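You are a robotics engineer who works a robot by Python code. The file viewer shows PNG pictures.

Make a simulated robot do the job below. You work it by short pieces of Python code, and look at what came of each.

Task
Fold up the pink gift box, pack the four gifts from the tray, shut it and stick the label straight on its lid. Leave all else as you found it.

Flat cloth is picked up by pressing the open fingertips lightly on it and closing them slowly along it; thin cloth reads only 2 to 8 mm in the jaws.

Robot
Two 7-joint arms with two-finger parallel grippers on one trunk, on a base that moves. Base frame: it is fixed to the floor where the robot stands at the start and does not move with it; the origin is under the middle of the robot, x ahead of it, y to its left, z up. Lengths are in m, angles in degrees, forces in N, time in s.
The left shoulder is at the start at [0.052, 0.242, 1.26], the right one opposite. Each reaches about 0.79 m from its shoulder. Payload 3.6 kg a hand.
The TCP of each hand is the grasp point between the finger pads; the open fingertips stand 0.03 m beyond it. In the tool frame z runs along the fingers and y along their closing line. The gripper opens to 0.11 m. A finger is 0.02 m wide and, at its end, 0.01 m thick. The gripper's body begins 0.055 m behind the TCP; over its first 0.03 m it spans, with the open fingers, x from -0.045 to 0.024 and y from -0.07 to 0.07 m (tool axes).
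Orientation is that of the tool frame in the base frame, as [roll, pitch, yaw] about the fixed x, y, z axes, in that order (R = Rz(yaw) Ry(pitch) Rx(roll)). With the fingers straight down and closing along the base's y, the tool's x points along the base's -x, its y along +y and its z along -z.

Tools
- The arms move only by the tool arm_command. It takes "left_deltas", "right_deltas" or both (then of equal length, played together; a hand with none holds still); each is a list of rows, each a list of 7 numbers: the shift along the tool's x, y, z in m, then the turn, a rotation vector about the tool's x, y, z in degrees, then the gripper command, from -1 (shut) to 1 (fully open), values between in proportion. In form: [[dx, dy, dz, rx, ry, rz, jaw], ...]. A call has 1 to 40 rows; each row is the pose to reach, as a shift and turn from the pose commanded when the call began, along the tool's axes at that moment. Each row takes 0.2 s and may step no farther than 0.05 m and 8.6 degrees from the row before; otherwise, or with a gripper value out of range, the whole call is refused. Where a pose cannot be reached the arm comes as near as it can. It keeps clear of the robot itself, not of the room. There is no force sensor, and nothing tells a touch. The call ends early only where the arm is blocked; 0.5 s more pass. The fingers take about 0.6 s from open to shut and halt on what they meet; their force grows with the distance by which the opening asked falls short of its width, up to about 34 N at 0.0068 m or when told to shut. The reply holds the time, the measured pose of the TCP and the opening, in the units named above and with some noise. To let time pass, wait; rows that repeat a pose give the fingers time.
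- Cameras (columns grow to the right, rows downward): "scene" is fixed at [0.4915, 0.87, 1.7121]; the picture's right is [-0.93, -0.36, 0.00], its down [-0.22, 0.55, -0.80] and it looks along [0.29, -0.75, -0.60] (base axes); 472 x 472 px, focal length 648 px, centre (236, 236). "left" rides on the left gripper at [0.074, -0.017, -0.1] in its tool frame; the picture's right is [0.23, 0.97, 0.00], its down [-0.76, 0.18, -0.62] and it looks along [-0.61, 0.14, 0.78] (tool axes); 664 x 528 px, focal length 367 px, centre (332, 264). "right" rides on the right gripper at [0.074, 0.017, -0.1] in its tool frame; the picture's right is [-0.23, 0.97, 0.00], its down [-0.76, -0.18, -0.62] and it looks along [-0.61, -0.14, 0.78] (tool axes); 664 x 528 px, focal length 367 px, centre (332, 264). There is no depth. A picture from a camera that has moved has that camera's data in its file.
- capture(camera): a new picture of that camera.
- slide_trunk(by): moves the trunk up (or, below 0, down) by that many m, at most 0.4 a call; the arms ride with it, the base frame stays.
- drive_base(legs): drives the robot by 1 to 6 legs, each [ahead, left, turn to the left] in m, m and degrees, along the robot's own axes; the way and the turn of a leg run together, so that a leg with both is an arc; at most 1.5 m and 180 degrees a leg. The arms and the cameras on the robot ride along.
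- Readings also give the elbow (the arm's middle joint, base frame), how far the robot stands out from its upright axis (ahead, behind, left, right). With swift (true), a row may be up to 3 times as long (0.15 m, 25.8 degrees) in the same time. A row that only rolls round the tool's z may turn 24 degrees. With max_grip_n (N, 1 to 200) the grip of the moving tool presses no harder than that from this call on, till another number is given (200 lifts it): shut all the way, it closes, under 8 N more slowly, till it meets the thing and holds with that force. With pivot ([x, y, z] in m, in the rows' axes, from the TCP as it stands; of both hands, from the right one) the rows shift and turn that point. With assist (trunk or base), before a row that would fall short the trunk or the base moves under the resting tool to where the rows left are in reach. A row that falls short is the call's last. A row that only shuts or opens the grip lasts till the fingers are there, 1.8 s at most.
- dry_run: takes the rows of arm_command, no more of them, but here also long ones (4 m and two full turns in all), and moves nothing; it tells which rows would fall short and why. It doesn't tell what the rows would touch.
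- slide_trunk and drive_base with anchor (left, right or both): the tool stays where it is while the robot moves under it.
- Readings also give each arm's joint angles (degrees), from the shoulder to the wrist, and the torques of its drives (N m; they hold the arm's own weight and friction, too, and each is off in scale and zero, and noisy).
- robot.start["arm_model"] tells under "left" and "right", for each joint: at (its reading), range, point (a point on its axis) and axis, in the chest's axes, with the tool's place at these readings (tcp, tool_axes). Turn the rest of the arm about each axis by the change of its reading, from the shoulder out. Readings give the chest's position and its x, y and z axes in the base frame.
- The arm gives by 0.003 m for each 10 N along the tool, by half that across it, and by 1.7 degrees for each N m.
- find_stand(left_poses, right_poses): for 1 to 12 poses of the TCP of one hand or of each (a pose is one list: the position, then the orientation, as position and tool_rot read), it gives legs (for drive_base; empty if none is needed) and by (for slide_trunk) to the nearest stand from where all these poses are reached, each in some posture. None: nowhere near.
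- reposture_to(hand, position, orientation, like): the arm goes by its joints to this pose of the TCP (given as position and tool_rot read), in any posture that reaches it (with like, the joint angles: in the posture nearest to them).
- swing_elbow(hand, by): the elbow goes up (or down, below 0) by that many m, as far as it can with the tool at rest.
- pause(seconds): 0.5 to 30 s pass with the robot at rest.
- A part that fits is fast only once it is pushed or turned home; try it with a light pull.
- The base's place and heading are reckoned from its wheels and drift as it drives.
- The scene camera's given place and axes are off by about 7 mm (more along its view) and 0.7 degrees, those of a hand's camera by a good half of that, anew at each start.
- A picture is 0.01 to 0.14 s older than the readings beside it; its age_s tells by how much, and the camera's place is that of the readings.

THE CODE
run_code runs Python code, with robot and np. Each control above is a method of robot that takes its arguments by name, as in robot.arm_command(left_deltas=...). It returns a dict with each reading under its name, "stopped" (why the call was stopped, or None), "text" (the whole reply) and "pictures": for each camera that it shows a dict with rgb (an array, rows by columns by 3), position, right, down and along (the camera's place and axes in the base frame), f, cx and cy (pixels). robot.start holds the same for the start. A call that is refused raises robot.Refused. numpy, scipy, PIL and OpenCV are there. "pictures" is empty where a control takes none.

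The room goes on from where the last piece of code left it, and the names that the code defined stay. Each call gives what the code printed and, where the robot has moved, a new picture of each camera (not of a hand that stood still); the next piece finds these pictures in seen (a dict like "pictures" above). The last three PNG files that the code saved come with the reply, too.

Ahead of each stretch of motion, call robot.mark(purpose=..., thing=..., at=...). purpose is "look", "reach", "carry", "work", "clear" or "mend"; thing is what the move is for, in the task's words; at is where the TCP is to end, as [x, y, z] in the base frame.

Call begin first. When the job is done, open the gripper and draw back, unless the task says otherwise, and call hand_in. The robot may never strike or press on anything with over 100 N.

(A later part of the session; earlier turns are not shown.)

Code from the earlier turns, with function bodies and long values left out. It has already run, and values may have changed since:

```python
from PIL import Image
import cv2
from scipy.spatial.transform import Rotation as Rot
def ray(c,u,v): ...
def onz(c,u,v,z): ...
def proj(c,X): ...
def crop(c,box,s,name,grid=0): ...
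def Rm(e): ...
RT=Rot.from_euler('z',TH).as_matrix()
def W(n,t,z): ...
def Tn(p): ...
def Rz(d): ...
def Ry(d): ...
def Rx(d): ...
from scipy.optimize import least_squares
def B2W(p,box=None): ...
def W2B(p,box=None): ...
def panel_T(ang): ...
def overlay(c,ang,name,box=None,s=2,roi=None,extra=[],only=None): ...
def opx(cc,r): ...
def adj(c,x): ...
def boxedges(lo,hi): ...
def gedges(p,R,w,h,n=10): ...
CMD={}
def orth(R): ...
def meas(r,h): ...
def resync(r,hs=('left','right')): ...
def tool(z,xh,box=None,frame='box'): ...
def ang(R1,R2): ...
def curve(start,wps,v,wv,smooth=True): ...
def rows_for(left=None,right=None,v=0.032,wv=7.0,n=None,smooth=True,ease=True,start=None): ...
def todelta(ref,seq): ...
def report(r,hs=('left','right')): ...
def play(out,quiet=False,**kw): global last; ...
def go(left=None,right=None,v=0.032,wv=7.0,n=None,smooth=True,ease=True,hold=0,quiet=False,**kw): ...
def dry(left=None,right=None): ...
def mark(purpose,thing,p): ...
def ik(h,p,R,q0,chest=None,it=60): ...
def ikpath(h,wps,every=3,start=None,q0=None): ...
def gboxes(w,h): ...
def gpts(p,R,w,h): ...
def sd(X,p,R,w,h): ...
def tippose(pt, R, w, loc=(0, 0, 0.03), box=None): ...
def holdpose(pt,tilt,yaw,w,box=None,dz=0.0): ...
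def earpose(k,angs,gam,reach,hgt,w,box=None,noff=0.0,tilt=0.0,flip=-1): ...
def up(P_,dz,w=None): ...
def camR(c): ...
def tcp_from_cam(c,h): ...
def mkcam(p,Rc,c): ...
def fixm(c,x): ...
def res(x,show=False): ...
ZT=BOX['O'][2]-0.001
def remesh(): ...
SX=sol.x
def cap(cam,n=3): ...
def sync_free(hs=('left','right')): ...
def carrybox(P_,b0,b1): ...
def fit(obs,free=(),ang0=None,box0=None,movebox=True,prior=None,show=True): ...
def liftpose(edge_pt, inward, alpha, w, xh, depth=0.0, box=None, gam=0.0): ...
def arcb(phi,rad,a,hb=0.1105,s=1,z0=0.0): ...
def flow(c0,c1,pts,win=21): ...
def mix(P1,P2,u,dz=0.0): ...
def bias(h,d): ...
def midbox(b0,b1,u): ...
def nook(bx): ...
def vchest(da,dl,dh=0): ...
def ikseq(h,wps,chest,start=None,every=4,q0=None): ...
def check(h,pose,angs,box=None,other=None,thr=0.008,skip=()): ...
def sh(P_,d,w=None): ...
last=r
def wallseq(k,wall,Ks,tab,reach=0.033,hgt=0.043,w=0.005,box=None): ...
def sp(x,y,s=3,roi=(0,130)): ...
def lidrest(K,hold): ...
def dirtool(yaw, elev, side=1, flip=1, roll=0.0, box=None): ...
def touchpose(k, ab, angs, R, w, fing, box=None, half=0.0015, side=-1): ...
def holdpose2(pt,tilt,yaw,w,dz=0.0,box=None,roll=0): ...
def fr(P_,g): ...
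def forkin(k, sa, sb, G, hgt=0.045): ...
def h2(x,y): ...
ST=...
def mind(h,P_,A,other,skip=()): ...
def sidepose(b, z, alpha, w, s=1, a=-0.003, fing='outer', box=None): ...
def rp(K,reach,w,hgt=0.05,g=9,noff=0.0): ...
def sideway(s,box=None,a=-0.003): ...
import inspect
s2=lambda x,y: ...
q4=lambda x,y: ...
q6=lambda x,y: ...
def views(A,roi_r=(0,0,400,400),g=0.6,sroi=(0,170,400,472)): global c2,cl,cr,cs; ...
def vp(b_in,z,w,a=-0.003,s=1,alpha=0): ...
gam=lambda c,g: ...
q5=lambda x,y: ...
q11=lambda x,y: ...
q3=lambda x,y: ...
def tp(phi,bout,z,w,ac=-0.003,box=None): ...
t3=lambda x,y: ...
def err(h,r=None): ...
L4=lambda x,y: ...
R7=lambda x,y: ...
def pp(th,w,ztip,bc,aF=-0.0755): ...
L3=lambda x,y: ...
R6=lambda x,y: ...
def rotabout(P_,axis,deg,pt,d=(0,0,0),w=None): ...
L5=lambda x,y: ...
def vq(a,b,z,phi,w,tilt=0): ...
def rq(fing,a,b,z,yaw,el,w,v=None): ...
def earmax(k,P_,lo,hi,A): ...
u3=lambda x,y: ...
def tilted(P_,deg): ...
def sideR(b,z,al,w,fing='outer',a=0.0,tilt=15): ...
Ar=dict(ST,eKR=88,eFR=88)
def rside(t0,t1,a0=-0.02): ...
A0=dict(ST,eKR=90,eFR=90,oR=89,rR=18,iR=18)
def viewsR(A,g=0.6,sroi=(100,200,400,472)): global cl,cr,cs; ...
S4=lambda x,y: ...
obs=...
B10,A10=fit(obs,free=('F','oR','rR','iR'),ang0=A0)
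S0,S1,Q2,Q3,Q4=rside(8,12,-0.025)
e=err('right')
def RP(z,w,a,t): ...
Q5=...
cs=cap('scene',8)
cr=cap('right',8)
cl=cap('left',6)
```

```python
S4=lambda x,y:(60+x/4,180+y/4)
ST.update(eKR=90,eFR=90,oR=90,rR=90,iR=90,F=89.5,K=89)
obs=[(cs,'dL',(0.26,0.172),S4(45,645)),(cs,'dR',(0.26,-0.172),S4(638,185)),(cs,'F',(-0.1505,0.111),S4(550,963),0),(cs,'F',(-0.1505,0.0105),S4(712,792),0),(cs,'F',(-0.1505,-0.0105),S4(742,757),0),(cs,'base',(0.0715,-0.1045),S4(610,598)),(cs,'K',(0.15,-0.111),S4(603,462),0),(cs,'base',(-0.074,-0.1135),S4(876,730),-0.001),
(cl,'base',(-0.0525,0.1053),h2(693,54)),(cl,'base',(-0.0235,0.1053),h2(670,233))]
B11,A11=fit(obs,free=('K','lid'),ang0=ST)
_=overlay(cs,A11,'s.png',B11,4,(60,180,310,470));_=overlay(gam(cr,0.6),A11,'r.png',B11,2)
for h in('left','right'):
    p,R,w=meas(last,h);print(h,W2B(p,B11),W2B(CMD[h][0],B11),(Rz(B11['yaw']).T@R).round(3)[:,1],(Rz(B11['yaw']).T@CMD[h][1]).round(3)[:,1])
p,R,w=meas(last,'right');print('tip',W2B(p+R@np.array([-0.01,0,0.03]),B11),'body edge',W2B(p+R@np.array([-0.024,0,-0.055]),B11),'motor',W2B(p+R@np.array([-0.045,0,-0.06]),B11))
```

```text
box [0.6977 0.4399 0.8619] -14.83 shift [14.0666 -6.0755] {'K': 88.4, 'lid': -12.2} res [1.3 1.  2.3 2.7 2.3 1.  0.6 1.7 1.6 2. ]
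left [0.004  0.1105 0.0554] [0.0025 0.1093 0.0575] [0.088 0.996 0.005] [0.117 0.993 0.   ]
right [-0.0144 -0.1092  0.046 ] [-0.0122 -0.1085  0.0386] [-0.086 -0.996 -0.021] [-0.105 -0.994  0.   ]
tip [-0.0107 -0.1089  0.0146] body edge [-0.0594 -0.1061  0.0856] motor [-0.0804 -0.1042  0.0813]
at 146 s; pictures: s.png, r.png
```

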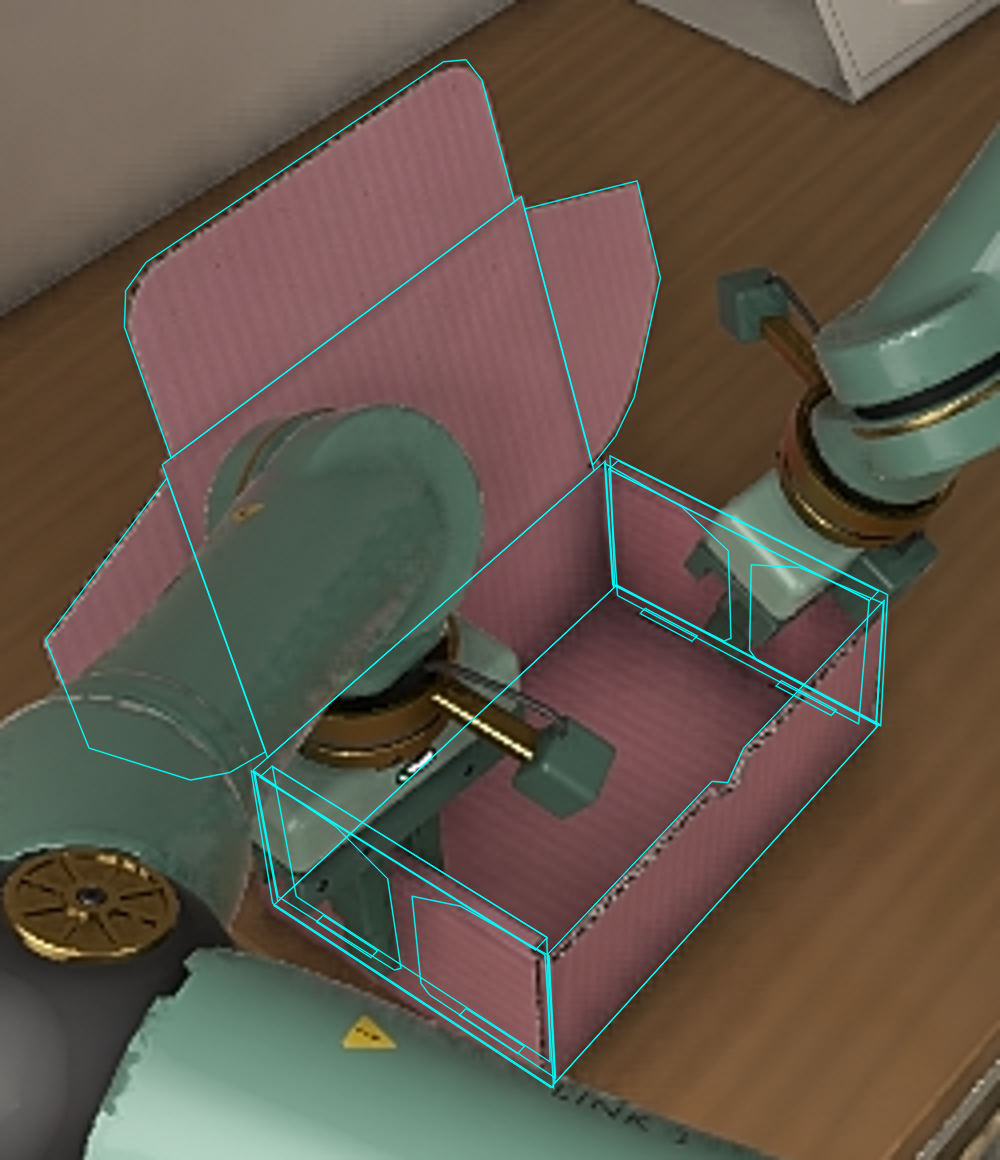

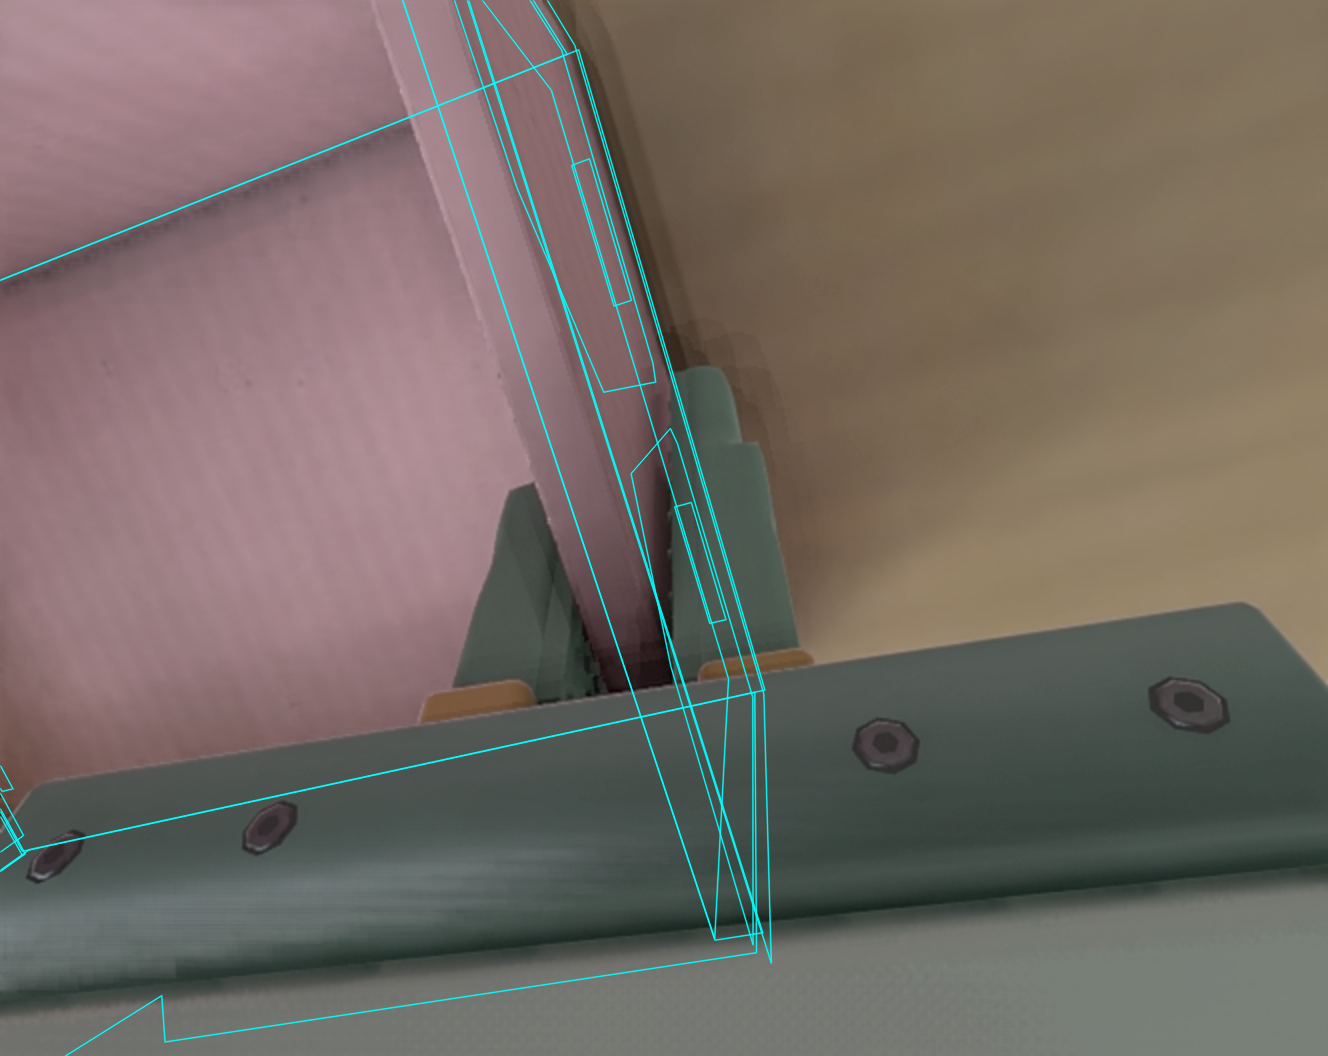

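```python
BOX=B11;ST.update(K=A11['K'],lid=A11['lid'])
LH=vq(0.0035,0.1105,0.0572,0,0.0)
k=sideR(0.1085+0.011,0.019,0,0.022,a=-0.009,tilt=25)
mark('work','tabs of the right wall of the pink gift box',k[0])
r=go(left=[LH],right=[k],n=4)
cs=cap('scene',8);cr=cap('right',8);cl=cap('left',6)
crop(gam(cs,0.7),(205,285,305,380),10,'s.png',10)
_=overlay(gam(cr,0.6),ST,'r.png',BOX,2)
```

```text
t 147.3 rows 4
left box [0.0044 0.1084 0.0559] err(box) [ 0.9 -2.2 -1.3] rot 0.3 w 0.0090 q [110.4, 23.6, -113.8, 91.4, 124.1, -83.6, 89.1] tq [16.89, 0.45, 6.33, -1.66, -0.12, 0.16, -0.17]
right box [-0.0151 -0.1082  0.0494] err(box) [-0.7  0.2 -0.2] rot 0.3 w 0.0222 q [123.0, 21.5, -131.5, 114.5, -128.9, 61.7, 83.5] tq [15.28, -1.14, 5.11, -1.8, -0.28, -0.01, 0.12]
at 147 s; pictures: scene, right, left, s.png, r.png
```

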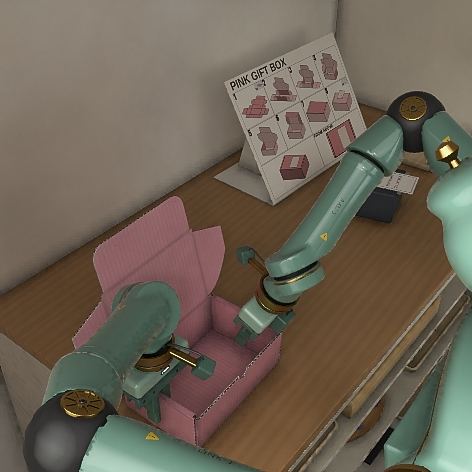

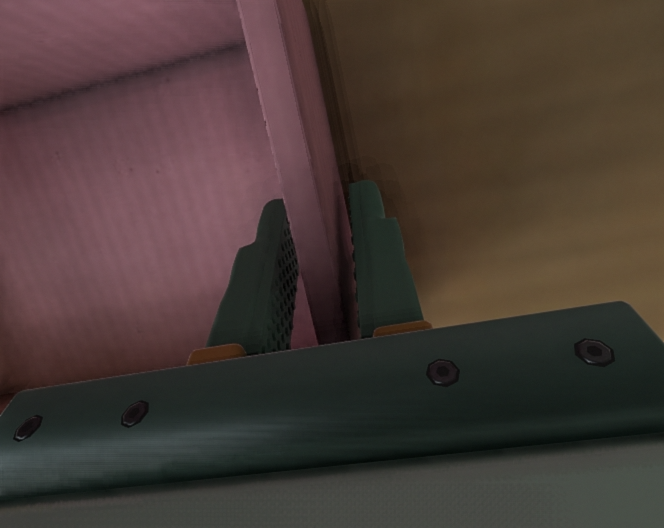

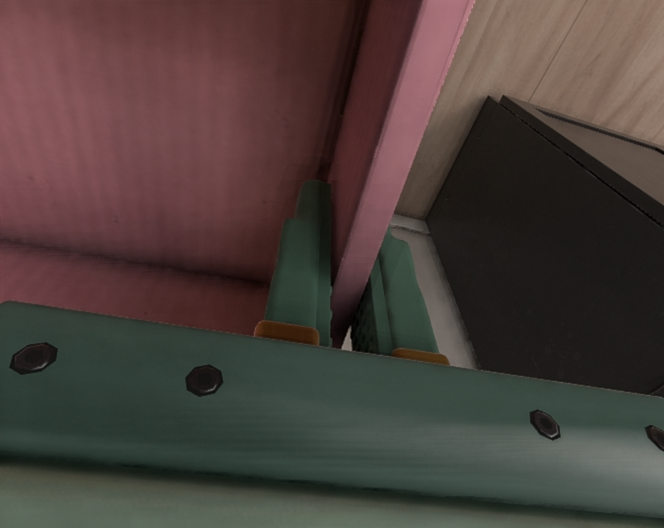

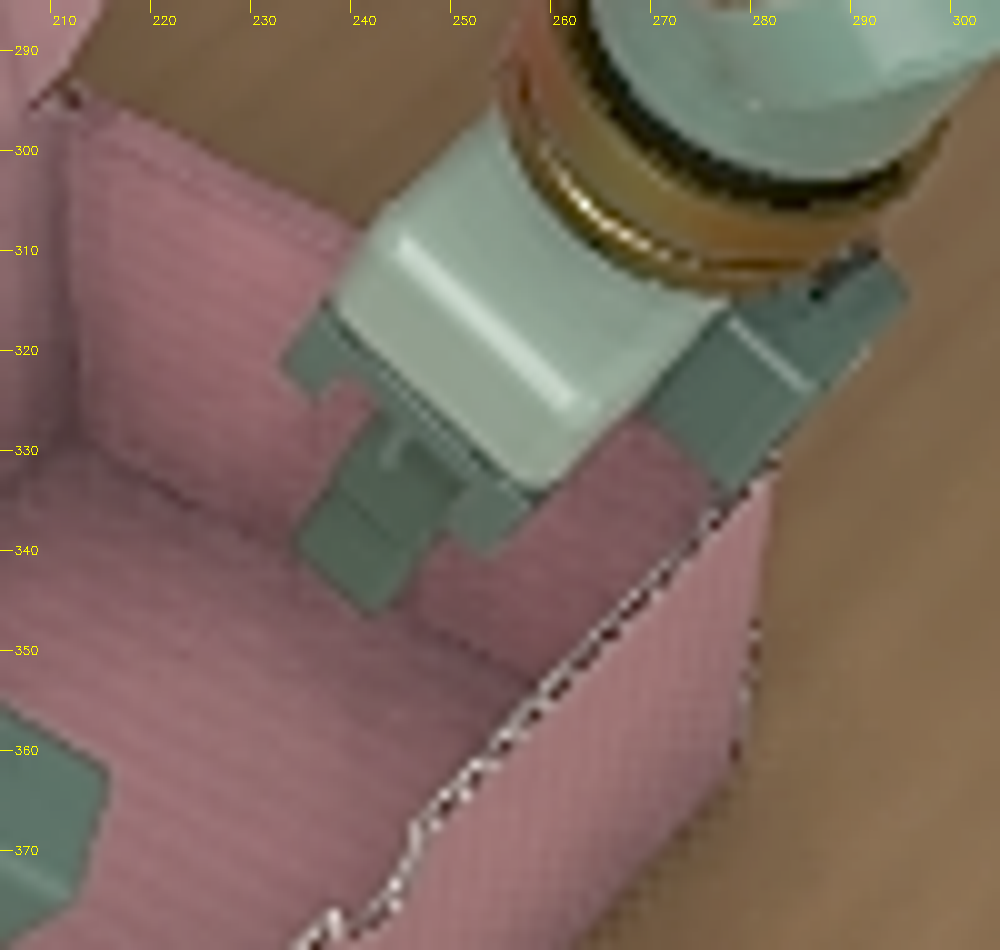

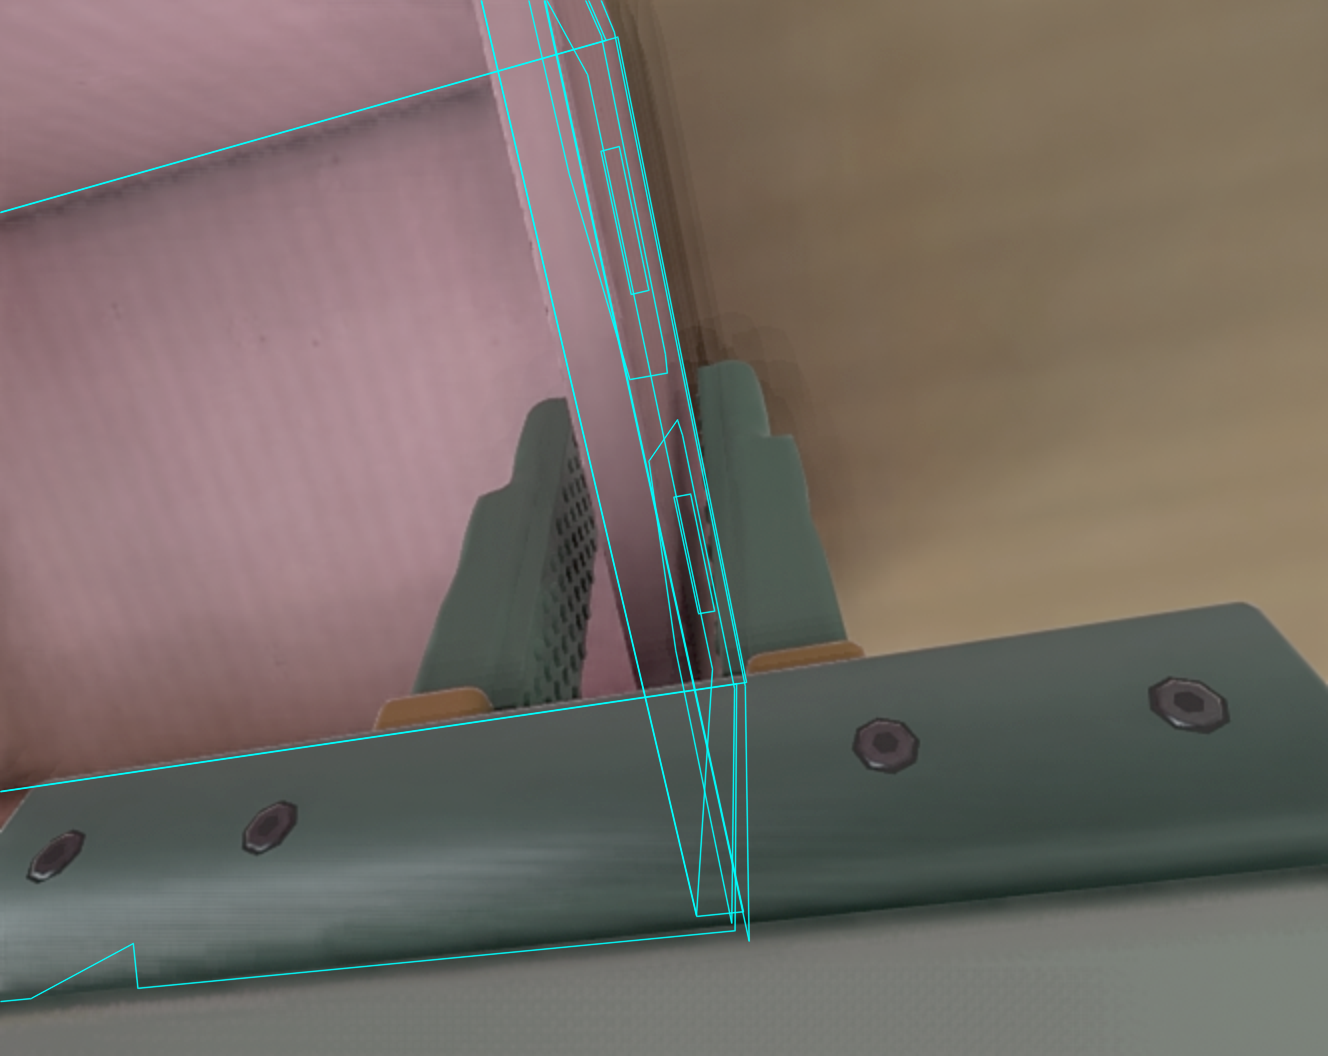

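```python
def RP(z,w,a,t): return sideR(0.1088+w/2,z,0,w,a=a,tilt=t)
Q6=[RP(0.019,0.02,0.024,25),RP(0.0045,0.014,0.024,25)+(0.006,)]
mark('work','tabs of the right wall of the pink gift box',Q6[-1][0])
out=rows_for(right=Q6,v=0.016);out['right']+=[(Q6[-1][0],Q6[-1][1],0.004)]
r=play(out)
p,R,w=meas(last,'right');print('tip',W2B(p+R@np.array([-0.01,0,0.03])))
cs=cap('scene',8);cr=cap('right',4)
crop(gam(cs,0.7),(205,285,305,380),10,'s.png',10)
crop(cs,(330,90,472,230),7,'t.png',10)
```

```text
t 149.4 rows 7
left box [0.0025 0.1098 0.0551] err(box) [-1.  -0.7 -2.1] rot 0.5 w 0.0090 q [110.4, 23.5, -113.9, 91.3, 124.1, -83.7, 89.3] tq [17.4, -0.95, 7.06, -1.15, -0.25, 0.76, -0.16]
right box [ 0.0179 -0.1097  0.0414] err(box) [-0.7 -1.   6.3] rot 1.1 w 0.0092 q [120.1, 20.5, -130.8, 105.7, -123.9, 59.5, 76.0] tq [8.82, -4.18, 3.5, 0.96, 0.24, -0.91, 0.37]
tip [ 0.0209 -0.1098  0.0099]
at 149 s; pictures: scene, right, s.png, t.png
```

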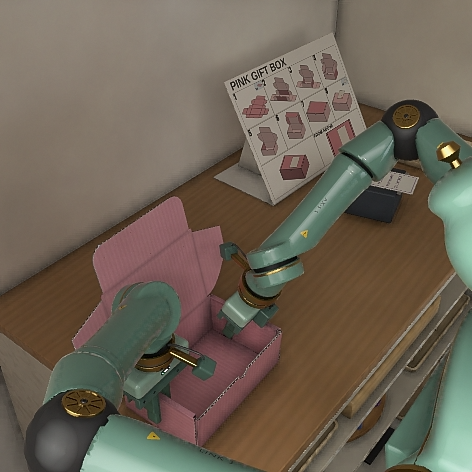

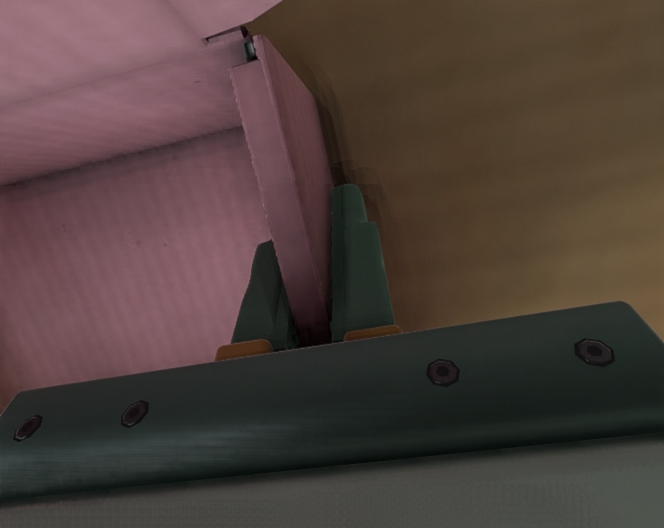

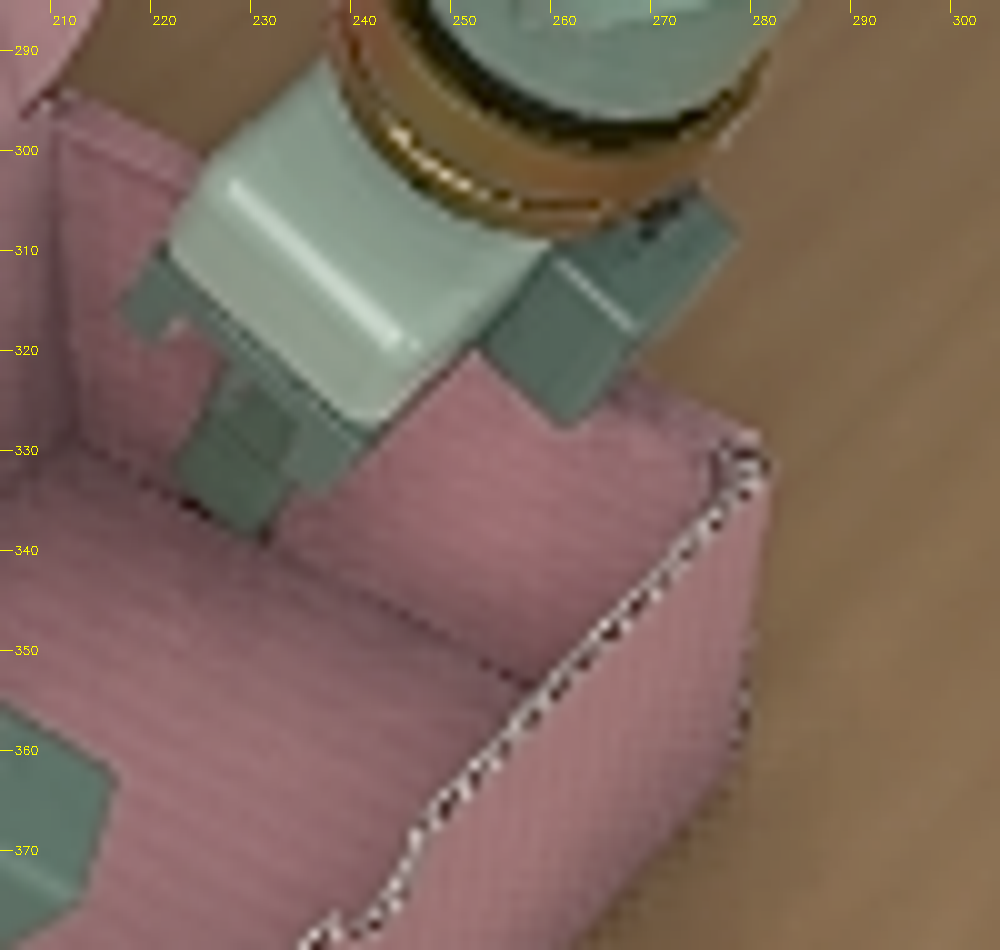

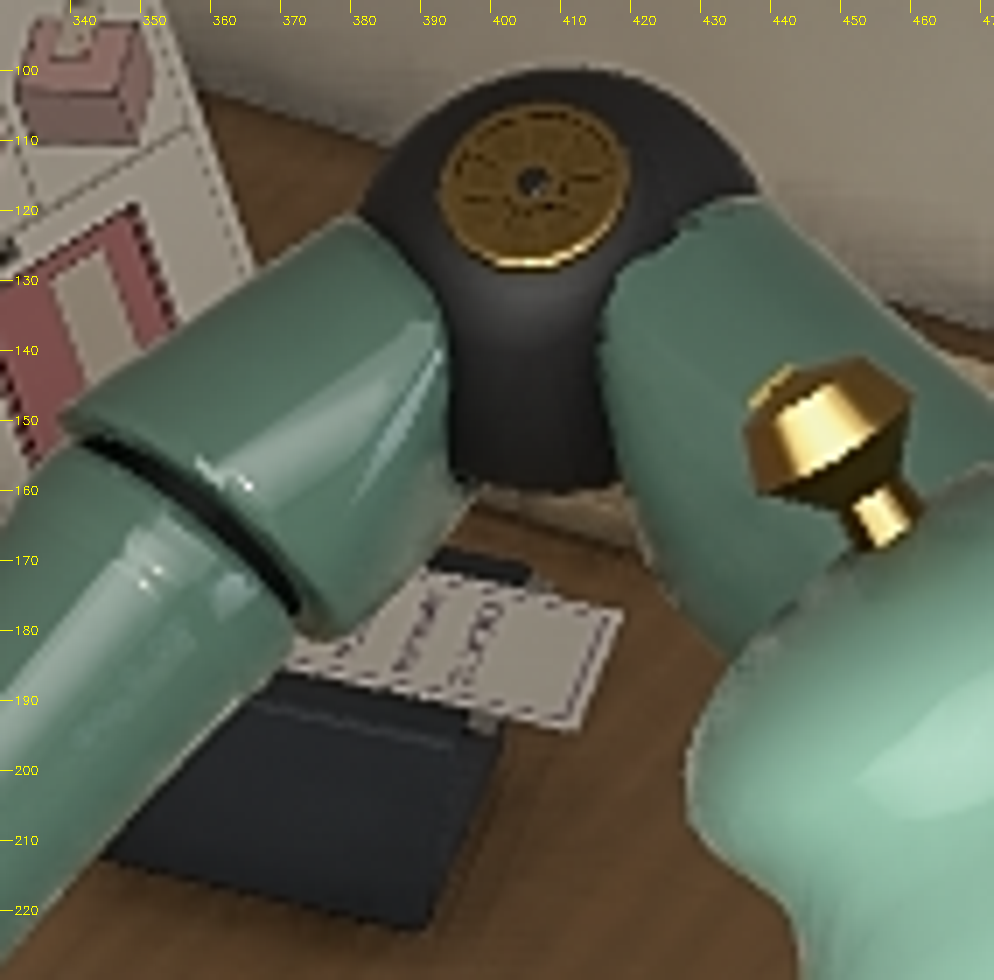

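```python
P0=robot.start['pictures'];print(P0.keys())
c0s=adj(dict(P0['scene']),SX)
crop(c0s,(330,90,472,240),7,'t.png',10)
Image.fromarray(P0['right']['rgb']).save('r0.png')
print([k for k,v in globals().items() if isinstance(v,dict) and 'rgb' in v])
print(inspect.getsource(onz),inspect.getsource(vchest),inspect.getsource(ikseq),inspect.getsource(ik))
```

```text
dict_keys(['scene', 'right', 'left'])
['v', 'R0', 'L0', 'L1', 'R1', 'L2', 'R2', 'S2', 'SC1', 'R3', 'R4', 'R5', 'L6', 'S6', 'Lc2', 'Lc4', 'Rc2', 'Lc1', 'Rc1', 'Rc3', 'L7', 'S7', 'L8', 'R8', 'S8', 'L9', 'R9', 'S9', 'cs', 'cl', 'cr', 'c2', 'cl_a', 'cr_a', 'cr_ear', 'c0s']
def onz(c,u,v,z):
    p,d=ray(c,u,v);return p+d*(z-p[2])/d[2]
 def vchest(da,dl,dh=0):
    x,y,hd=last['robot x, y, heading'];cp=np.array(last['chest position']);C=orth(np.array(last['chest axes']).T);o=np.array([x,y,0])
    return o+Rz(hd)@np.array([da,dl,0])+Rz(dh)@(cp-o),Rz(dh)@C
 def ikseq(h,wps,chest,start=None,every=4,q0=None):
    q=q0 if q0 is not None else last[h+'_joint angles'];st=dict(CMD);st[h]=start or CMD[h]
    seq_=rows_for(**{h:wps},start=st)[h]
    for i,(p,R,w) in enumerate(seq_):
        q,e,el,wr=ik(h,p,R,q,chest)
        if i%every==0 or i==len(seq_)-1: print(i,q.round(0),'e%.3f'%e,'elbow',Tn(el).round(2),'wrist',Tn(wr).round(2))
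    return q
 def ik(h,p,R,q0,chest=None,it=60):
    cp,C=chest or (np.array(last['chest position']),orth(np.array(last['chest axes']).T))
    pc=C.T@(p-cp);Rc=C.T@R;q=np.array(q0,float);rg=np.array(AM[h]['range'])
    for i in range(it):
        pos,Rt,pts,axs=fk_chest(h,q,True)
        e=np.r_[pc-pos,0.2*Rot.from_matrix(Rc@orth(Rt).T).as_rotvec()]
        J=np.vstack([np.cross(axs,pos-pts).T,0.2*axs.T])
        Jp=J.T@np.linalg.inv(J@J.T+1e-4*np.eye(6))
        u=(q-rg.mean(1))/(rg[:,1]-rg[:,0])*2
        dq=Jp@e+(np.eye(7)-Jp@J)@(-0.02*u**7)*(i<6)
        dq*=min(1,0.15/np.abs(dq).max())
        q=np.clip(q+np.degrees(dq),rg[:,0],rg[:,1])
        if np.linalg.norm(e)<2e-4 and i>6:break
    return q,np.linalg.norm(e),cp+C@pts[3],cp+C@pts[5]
at 149 s; pictures: t.png, r0.png
```

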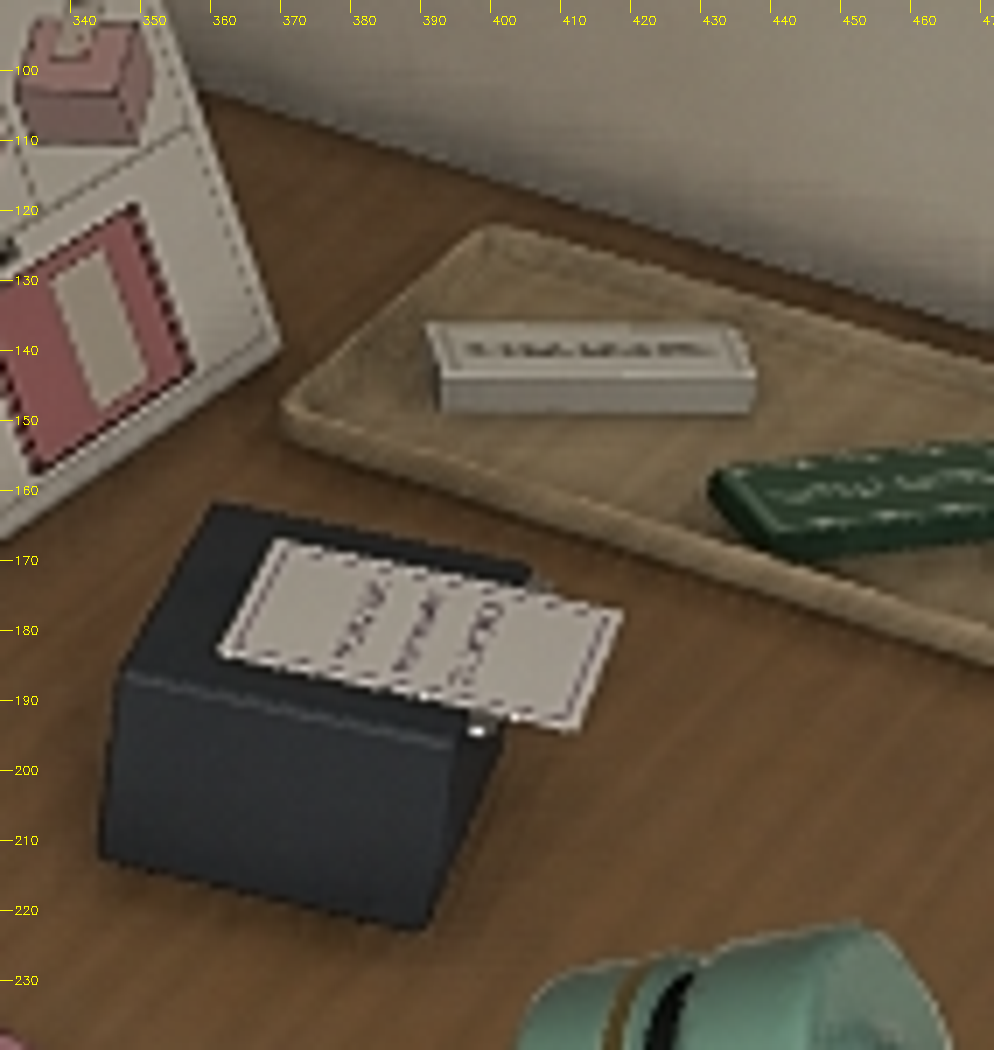

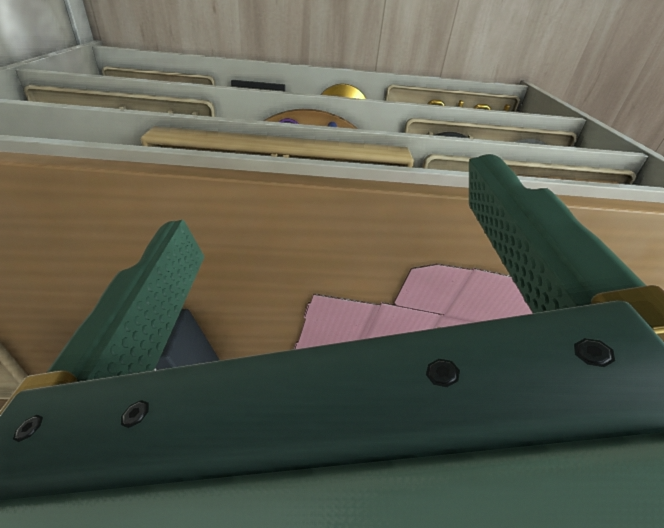

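```python
T7=lambda x,y:(330+x/7,90+y/7)
for nm,uv,z in [('tray back-left',T7(278,403),0.018),('tray back-right',T7(485,222),0.018),('tray left edge',T7(994,635),0.018),('tray right edge',T7(994,368),0.018),('wall foot',T7(600,215),0),('wall foot2',T7(994,335),0),
 ('white bl',T7(441,412),0.004),('white fl',T7(753,412),0.004),('white top br',T7(425,322),0.022),('white top bl',T7(441,372),0.022),('white top fl',T7(755,372),0.022),('white top fr',T7(737,322),0.022),
 ('green top br',T7(715,470),0.018),('green top bl',T7(780,540),0.018),('green r',T7(994,440),0.018),
 ('disp bl',T7(100,858),0),('disp fl',T7(428,928),0),('disp top bl',T7(120,675),0.072),('disp top br',T7(213,503),0.072),('disp top fr',T7(530,565),0.072),('disp top fl',T7(455,742),0.072),
 ('label bl',T7(217,655),0.075),('label br',T7(275,538),0.075),('label fr',T7(625,608),0.075),('label fl',T7(578,731),0.075)]:
    print(nm,Tn(onz(c0s,*uv,ZT+z)).round(3))
c=dict(P0['right']);print('tray front-left (right cam)',Tn(onz(c,2,345,ZT+0.018)).round(3),Tn(onz(c,28,378,ZT+0.018)).round(3))
ims=[globals()[k]['rgb'] for k in('R1','R2','R3','R4','R5','Rc1','Rc2','Rc3','R8')]
Image.fromarray(np.vstack([np.hstack([cv2.resize(i,(442,352)) for i in ims[j:j+3]]) for j in(0,3,6)])).save('all.png')
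```

```text
tray back-left [ 0.869 -0.417  0.879]
tray back-right [ 0.877 -0.6    0.879]
tray left edge [ 0.593 -0.425  0.879]
tray right edge [ 0.669 -0.609  0.879]
wall foot [ 0.857 -0.669  0.861]
wall foot2 [ 0.689 -0.669  0.861]
white bl [ 0.828 -0.473  0.865]
white fl [ 0.735 -0.546  0.865]
white top br [ 0.853 -0.502  0.883]
white top bl [ 0.829 -0.47   0.883]
white top fl [ 0.736 -0.543  0.883]
white top fr [ 0.758 -0.576  0.883]
green top br [ 0.718 -0.472  0.879]
green top bl [ 0.678 -0.439  0.879]
green r [ 0.647 -0.556  0.879]
disp bl [ 0.778 -0.14   0.861]
disp fl [ 0.674 -0.171  0.861]
disp top bl [ 0.778 -0.139  0.933]
disp top br [ 0.809 -0.252  0.933]
disp top fr [ 0.706 -0.282  0.933]
disp top fl [ 0.675 -0.17   0.933]
label bl [ 0.757 -0.164  0.936]
label br [ 0.779 -0.24   0.936]
label fr [ 0.667 -0.271  0.936]
label fl [ 0.646 -0.195  0.936]
tray front-left (right cam) [ 0.737 -0.412  0.879] [ 0.809 -0.411  0.879]
at 149 s; pictures: all.png
```

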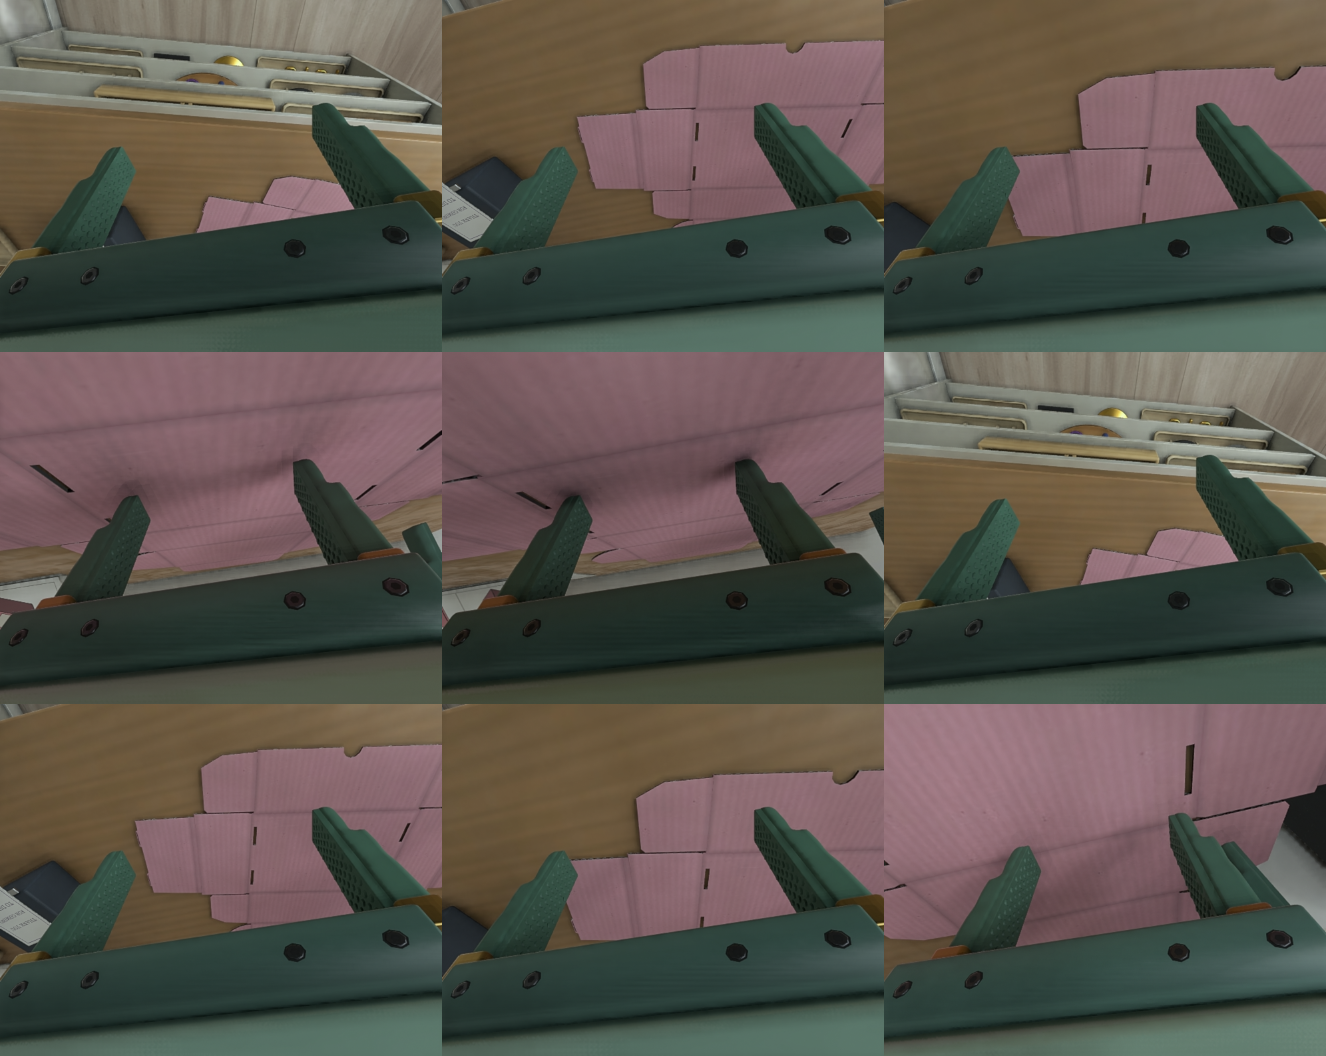

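```python
p,d=ray(c0s,336,15);pt=Tn(p);dt=d@RT;s_=(1.13-pt[0])/dt[0];print('room corner',pt+dt*s_)
x,y,hd=last['robot x, y, heading'];print('robot',Tn(np.array([x,y,0])),hd,'box',Tn(BOX['O']),BOX['yaw'])
def TW(n,t,z,yaw,w,tilt=0,roll=0):
    # TCP in table frame (z over the table); camera side toward heading yaw; top leaning away from the camera by tilt
    R=RT@Rz(yaw)@tool((0,0,-1),(1,0,0),frame='base')@Ry(tilt)@Rx(roll)
    return (W(n,t,ZT+z),R,w)
tgt=W(0.235,0.035,0)-np.array([x,y,0]);dl=Rz(hd).T@tgt;print(dl,-17-hd)
ch=vchest(dl[0],dl[1],-17-hd)
look=TW(0.72,-0.49,0.26,15,0.075,15)
q0=last['right_joint angles']
for nm,P_ in [('look',look),('white',TW(0.79,-0.52,0.04,38,0.07,10)),('white up',TW(0.79,-0.52,0.15,38,0.07,10)),('green',TW(0.66,-0.5,0.04,50,0.07,10)),('front',TW(0.58,-0.52,0.04,50,0.07,10)),('mid',TW(0.66,-0.2,0.16,20,0.07,10)),('box L up',TW(0.69,0.12,0.14,0,0.07,10)),('box L',TW(0.69,0.12,0.04,0,0.07,10)),('box R',TW(0.69,0.0,0.04,0,0.07,10))]:
    q0,e,el,wr=ik('right',P_[0],P_[1],q0,ch,it=200);print(nm,q0.round(0),'e%.3f'%e,Tn(el).round(2),Tn(wr).round(2))
```

```text
room corner [ 1.13   -0.6358  1.1179]
robot [0.1802 0.4283 0.    ] -15.7 box [0.6977 0.4399 0.8619] -14.828762223293808
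[ 0.0458 -0.3945  0.    ] -1.3000000000000007
look [ 165.   70. -147.   83. -101.  101.  -42.] e0.000 [ 0.39 -0.49  1.25] [ 0.67 -0.5   1.3 ]
white [ 113.   57. -136.   52.  -73.   74.  -75.] e0.000 [ 0.5  -0.45  1.18] [ 0.76 -0.54  1.09]
white up [ 129.   57. -138.   54.  -82.   89.  -78.] e0.000 [ 0.49 -0.46  1.23] [ 0.76 -0.54  1.2 ]
green [ 140.   86. -145.   92. -103.   80.  -71.] e0.000 [ 0.36 -0.52  1.16] [ 0.64 -0.53  1.09]
front [ 141.  108. -132.  102. -125.  101.  -83.] e0.000 [ 0.27 -0.51  1.09] [ 0.56 -0.55  1.09]
mid [ 142.   55. -129.  128. -103.   80.   22.] e0.000 [ 0.47 -0.45  1.28] [ 0.63 -0.21  1.21]
box L up [ 124.   -5. -111.   88.  -97.   82.   64.] e0.000 [ 0.6  -0.15  1.27] [0.66 0.12 1.19]
box L [ 113.   -8. -118.   87. -105.   73.   72.] e0.000 [ 0.62 -0.14  1.21] [0.66 0.12 1.09]
box R [ 118.   12. -123.  107. -110.   68.   74.] e0.000 [ 0.62 -0.25  1.24] [ 0.66 -0.    1.09]
at 149 s; pictures: none, as the robot has not moved
```

```python
o0=np.array([x,y,0]);o1=o0+Rz(hd)@dl;dh=-17-hd
def back(P_): return (o0+Rz(-dh)@(P_[0]-o1),Rz(-dh)@P_[1],P_[2])
look=TW(0.71,-0.46,0.23,15,0.075,17)
BF={'O':W(0.69,0.06,BOX['O'][2]),'yaw':-17.0}
Lf=(B2W(W2B(CMD['left'][0]),BF),Rz(BF['yaw']-BOX['yaw'])@CMD['left'][1],0.0)
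Lup=back(up(Lf,0.02))
Rw=[RP(0.013,0.03,0.024,25),RP(0.06,0.036,0.012,22),RP(0.11,0.04,0.005,20),mix(RP(0.16,0.05,0.0,18),back(look),0.35),back(look)]
out=rows_for(right=Rw,v=0.04);N=len(out['right']);print(N)
L0_=CMD['left'];Lr=rows_for(left=[up(L0_,0.014),Lup],n=6)['left']
out['left']=[L0_]*(N-len(Lr))+Lr
for i,k in enumerate(out['right'][:8]): print(W2B(k[0]).round(3),check('right',k,ST,other=out['left'][i],thr=0.006,skip=('eKR','eFR')))
dry(right=Rw);q=ikpath('right',Rw)
```

```text
15
[ 0.019 -0.109  0.039] tip+/oR 6, fin+/oR 6, car+/oR 4, body/oR -1, motor/oR -1, fin+/rR 6, car+/rR 4, car-/rR 5, body/rR -0, motor/rR -0, car-/iR 5, body/iR -0, motor/iR -0
[ 0.014 -0.109  0.064] 
[ 0.006 -0.109  0.106] 
[ 0.002 -0.109  0.142] 
[-0.004 -0.126  0.165] 
[-0.009 -0.163  0.183] 
[-0.014 -0.208  0.197] 
[-0.019 -0.248  0.205] 
every row is in reach
0 [ 119.   21. -131.  106. -126.   60.   77.] e0.000 elbow [0.56 0.11 1.24] wrist [0.64 0.33 1.07]
3 [ 129.   24. -124.  108. -110.   68.   62.] e0.000 elbow [0.53 0.09 1.29] wrist [0.64 0.33 1.17]
6 [ 137.   36. -123.  112. -104.   74.   47.] e0.000 elbow [0.49 0.03 1.3 ] wrist [0.63 0.27 1.22]
9 [ 143.   53. -126.  114. -104.   81.   25.] e0.000 elbow [ 0.43 -0.04  1.29] wrist [0.63 0.17 1.25]
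12 [ 147.   67. -128.  111. -107.   90.    3.] e0.000 elbow [ 0.38 -0.09  1.25] wrist [0.62 0.08 1.26]
15 [ 149.   77. -126.  102. -111.  100.  -22.] e0.000 elbow [ 0.35 -0.11  1.22] wrist [ 0.62 -0.02  1.27]
17 [ 148.   80. -124.   95. -114.  104.  -35.] e0.000 elbow [ 0.34 -0.11  1.2 ] wrist [ 0.61 -0.07  1.27]
at 149 s; pictures: scene
```

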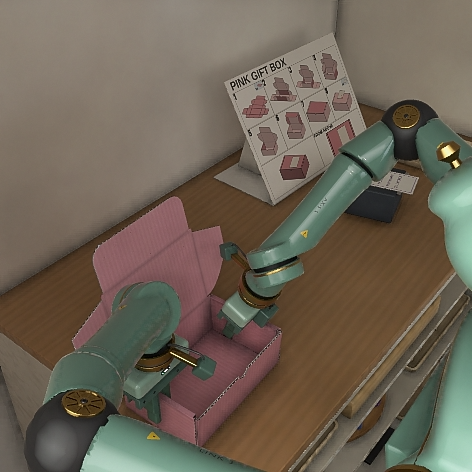

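```python
out['right']=[RP(0.010,0.03,0.024,25)]+out['right'];out['left']=[L0_]+out['left']
mark('clear','right wall of the pink gift box',out['right'][-1][0])
r=play(out)
cs=cap('scene',4);crop(gam(cs,0.8),(100,230,330,472),4,'s.png',20)
print(r['stands out'],Tn(np.array(r['right_elbow'])))
```

```text
t 153.1 rows 16
left box [-0.0568  0.1361  0.0768] err(box) [ 0.2 -0.5 -0.4] rot 0.1 w 0.0089 q [115.8, 32.4, -115.5, 109.8, 121.2, -82.6, 96.8] tq [14.43, -0.38, 5.14, -0.82, 0.17, 0.03, -0.14]
right box [-0.0522 -0.4943  0.2318] err(box) [-2.1 -0.2  2.8] rot 0.6 w 0.0753 q [144.0, 81.5, -118.9, 95.1, -114.9, 105.4, -35.4] tq [8.84, -10.04, 6.45, -0.81, -0.01, -0.15, 0.13]
[0.538, 0.321, 0.457, 0.609] [ 0.3334 -0.1143  1.1993]
at 153 s; pictures: scene, right, left, s.png
```

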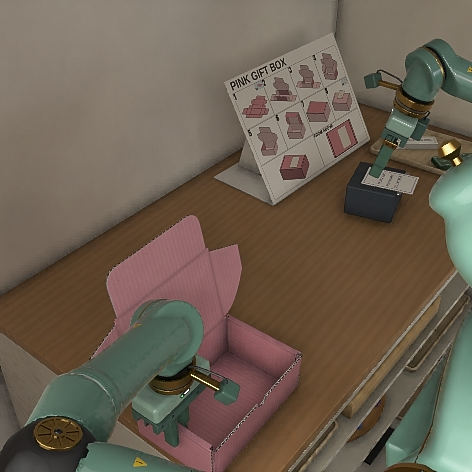

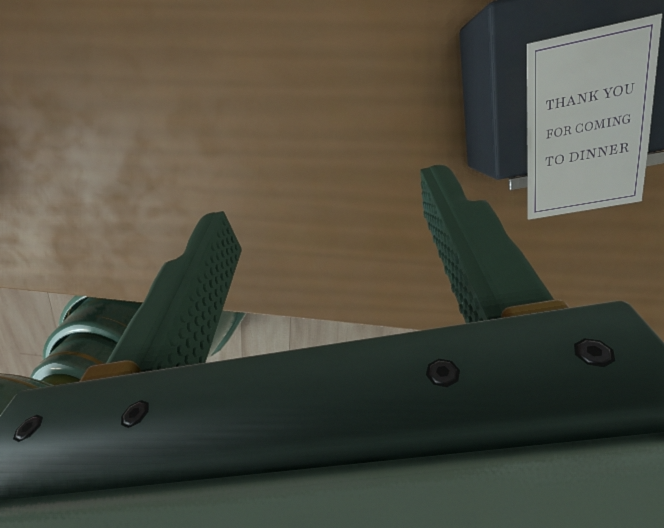

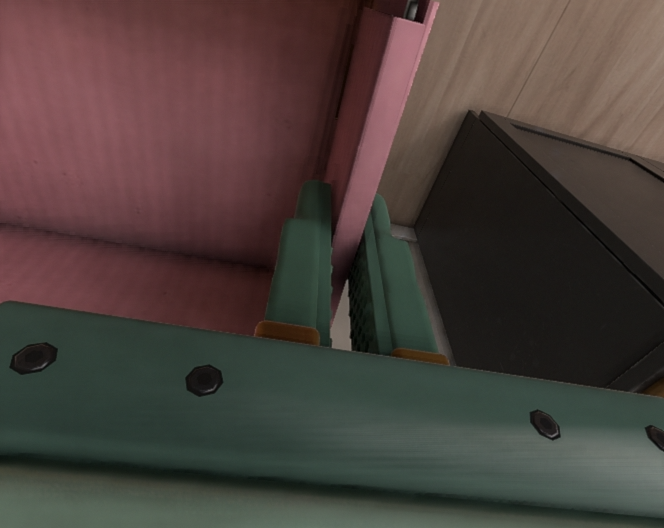

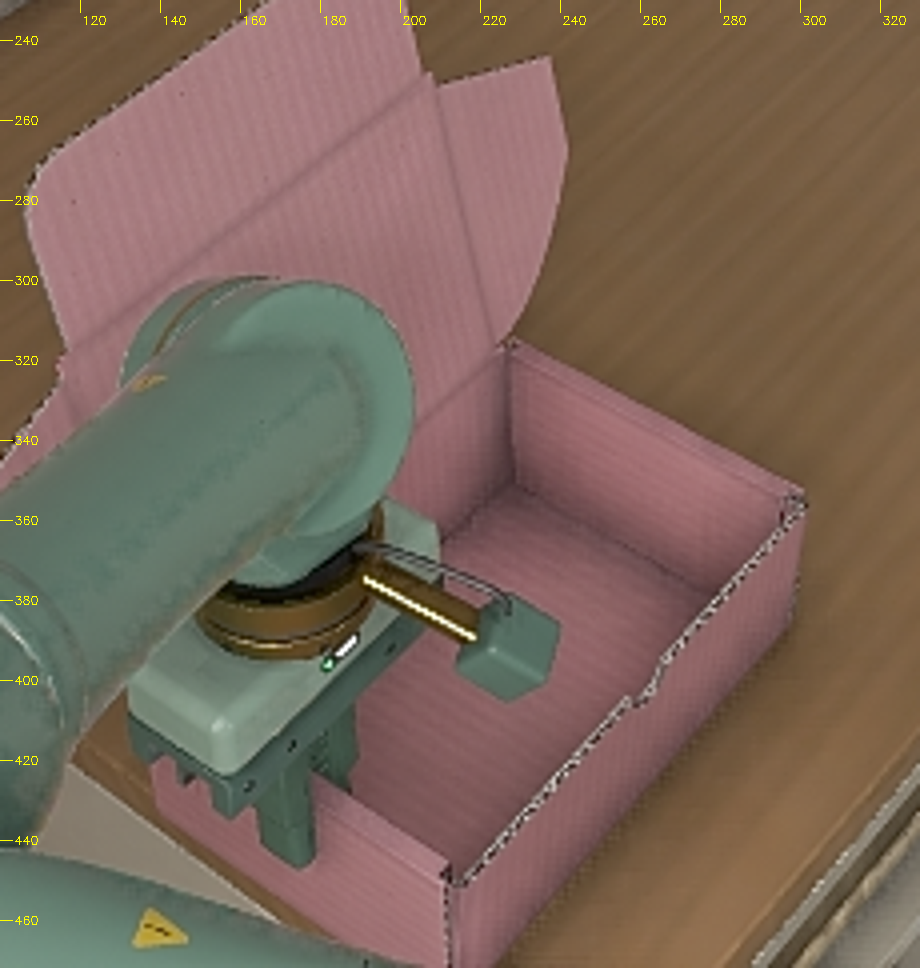

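```python
cl=cap('left',4);crlab=cap('right',6);cs_lab=cap('scene',8)
S4=lambda x,y:(100+x/4,230+y/4)
def fit6(obs,A,box0,free=()):
    def pts(x):
        a=dict(A)
        for i,k in enumerate(free): a[k]=A.get(k,0)+x[6+i]
        T=panel_T(a);Rm=Rz(box0['yaw'])@Rot.from_rotvec(np.radians(x[3:6])).as_matrix();o=[]
        for ob in obs:
            c,k,ab,uv=ob[:4];off=ob[4] if len(ob)>4 else 0.0008
            o.append(proj(c,box0['O']+x[:3]+Rm@(T[k]@np.array([ab[0],ab[1],off,1]))[:3])-np.array(uv))
        return np.array(o)
    s=least_squares(lambda x:np.r_[pts(x).ravel(),x[6:]/30],np.zeros(6+len(free)),x_scale='jac')
    print('shift(box axes) mm',(s.x[:3]@Rz(box0['yaw'])*1000).round(1),'rot',s.x[3:].round(1),'res',np.linalg.norm(pts(s.x),axis=1).round(1));return s.x
obs=[(cs,'dR',(0.26,-0.172),S4(549,57)),(cs,'F',(-0.1505,0.111),S4(458,885),0),(cs,'F',(-0.1505,0.0105),S4(630,700),0),(cs,'F',(-0.1505,-0.0105),S4(665,662),0),(cs,'F',(-0.1505,-0.111),S4(805,508),0),(cs,'base',(0.0715,-0.1045),S4(515,485)),(cs,'K',(0.15,-0.111),S4(508,345),0),(cs,'base',(-0.074,-0.1135),S4(793,622),-0.001),
(cl,'rL',(-0.069,0.199),(391,17),-0.0015),(cl,'rL',(-0.069,0.1922),(426,24),-0.0015),(cl,'base',(0.0715,0.06),(150,248))]
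x6=fit6(obs[:-1],ST,BOX)
print(W2B(CMD['left'][0])-W2B(L0_[0]))
Image.fromarray(gam(cl,0.6)['rgb']).resize((1328,1056),Image.BICUBIC).save('l.png')
```

```text
shift(box axes) mm [-53.   25.2  -2.8] rot [-0.  -0.3 -0.9] res [0.5 0.8 1.4 1.7 1.6 1.3 1.1 1.9 2.4 2.2]
[-0.0606  0.026   0.02  ]
at 153 s; pictures: l.png
```

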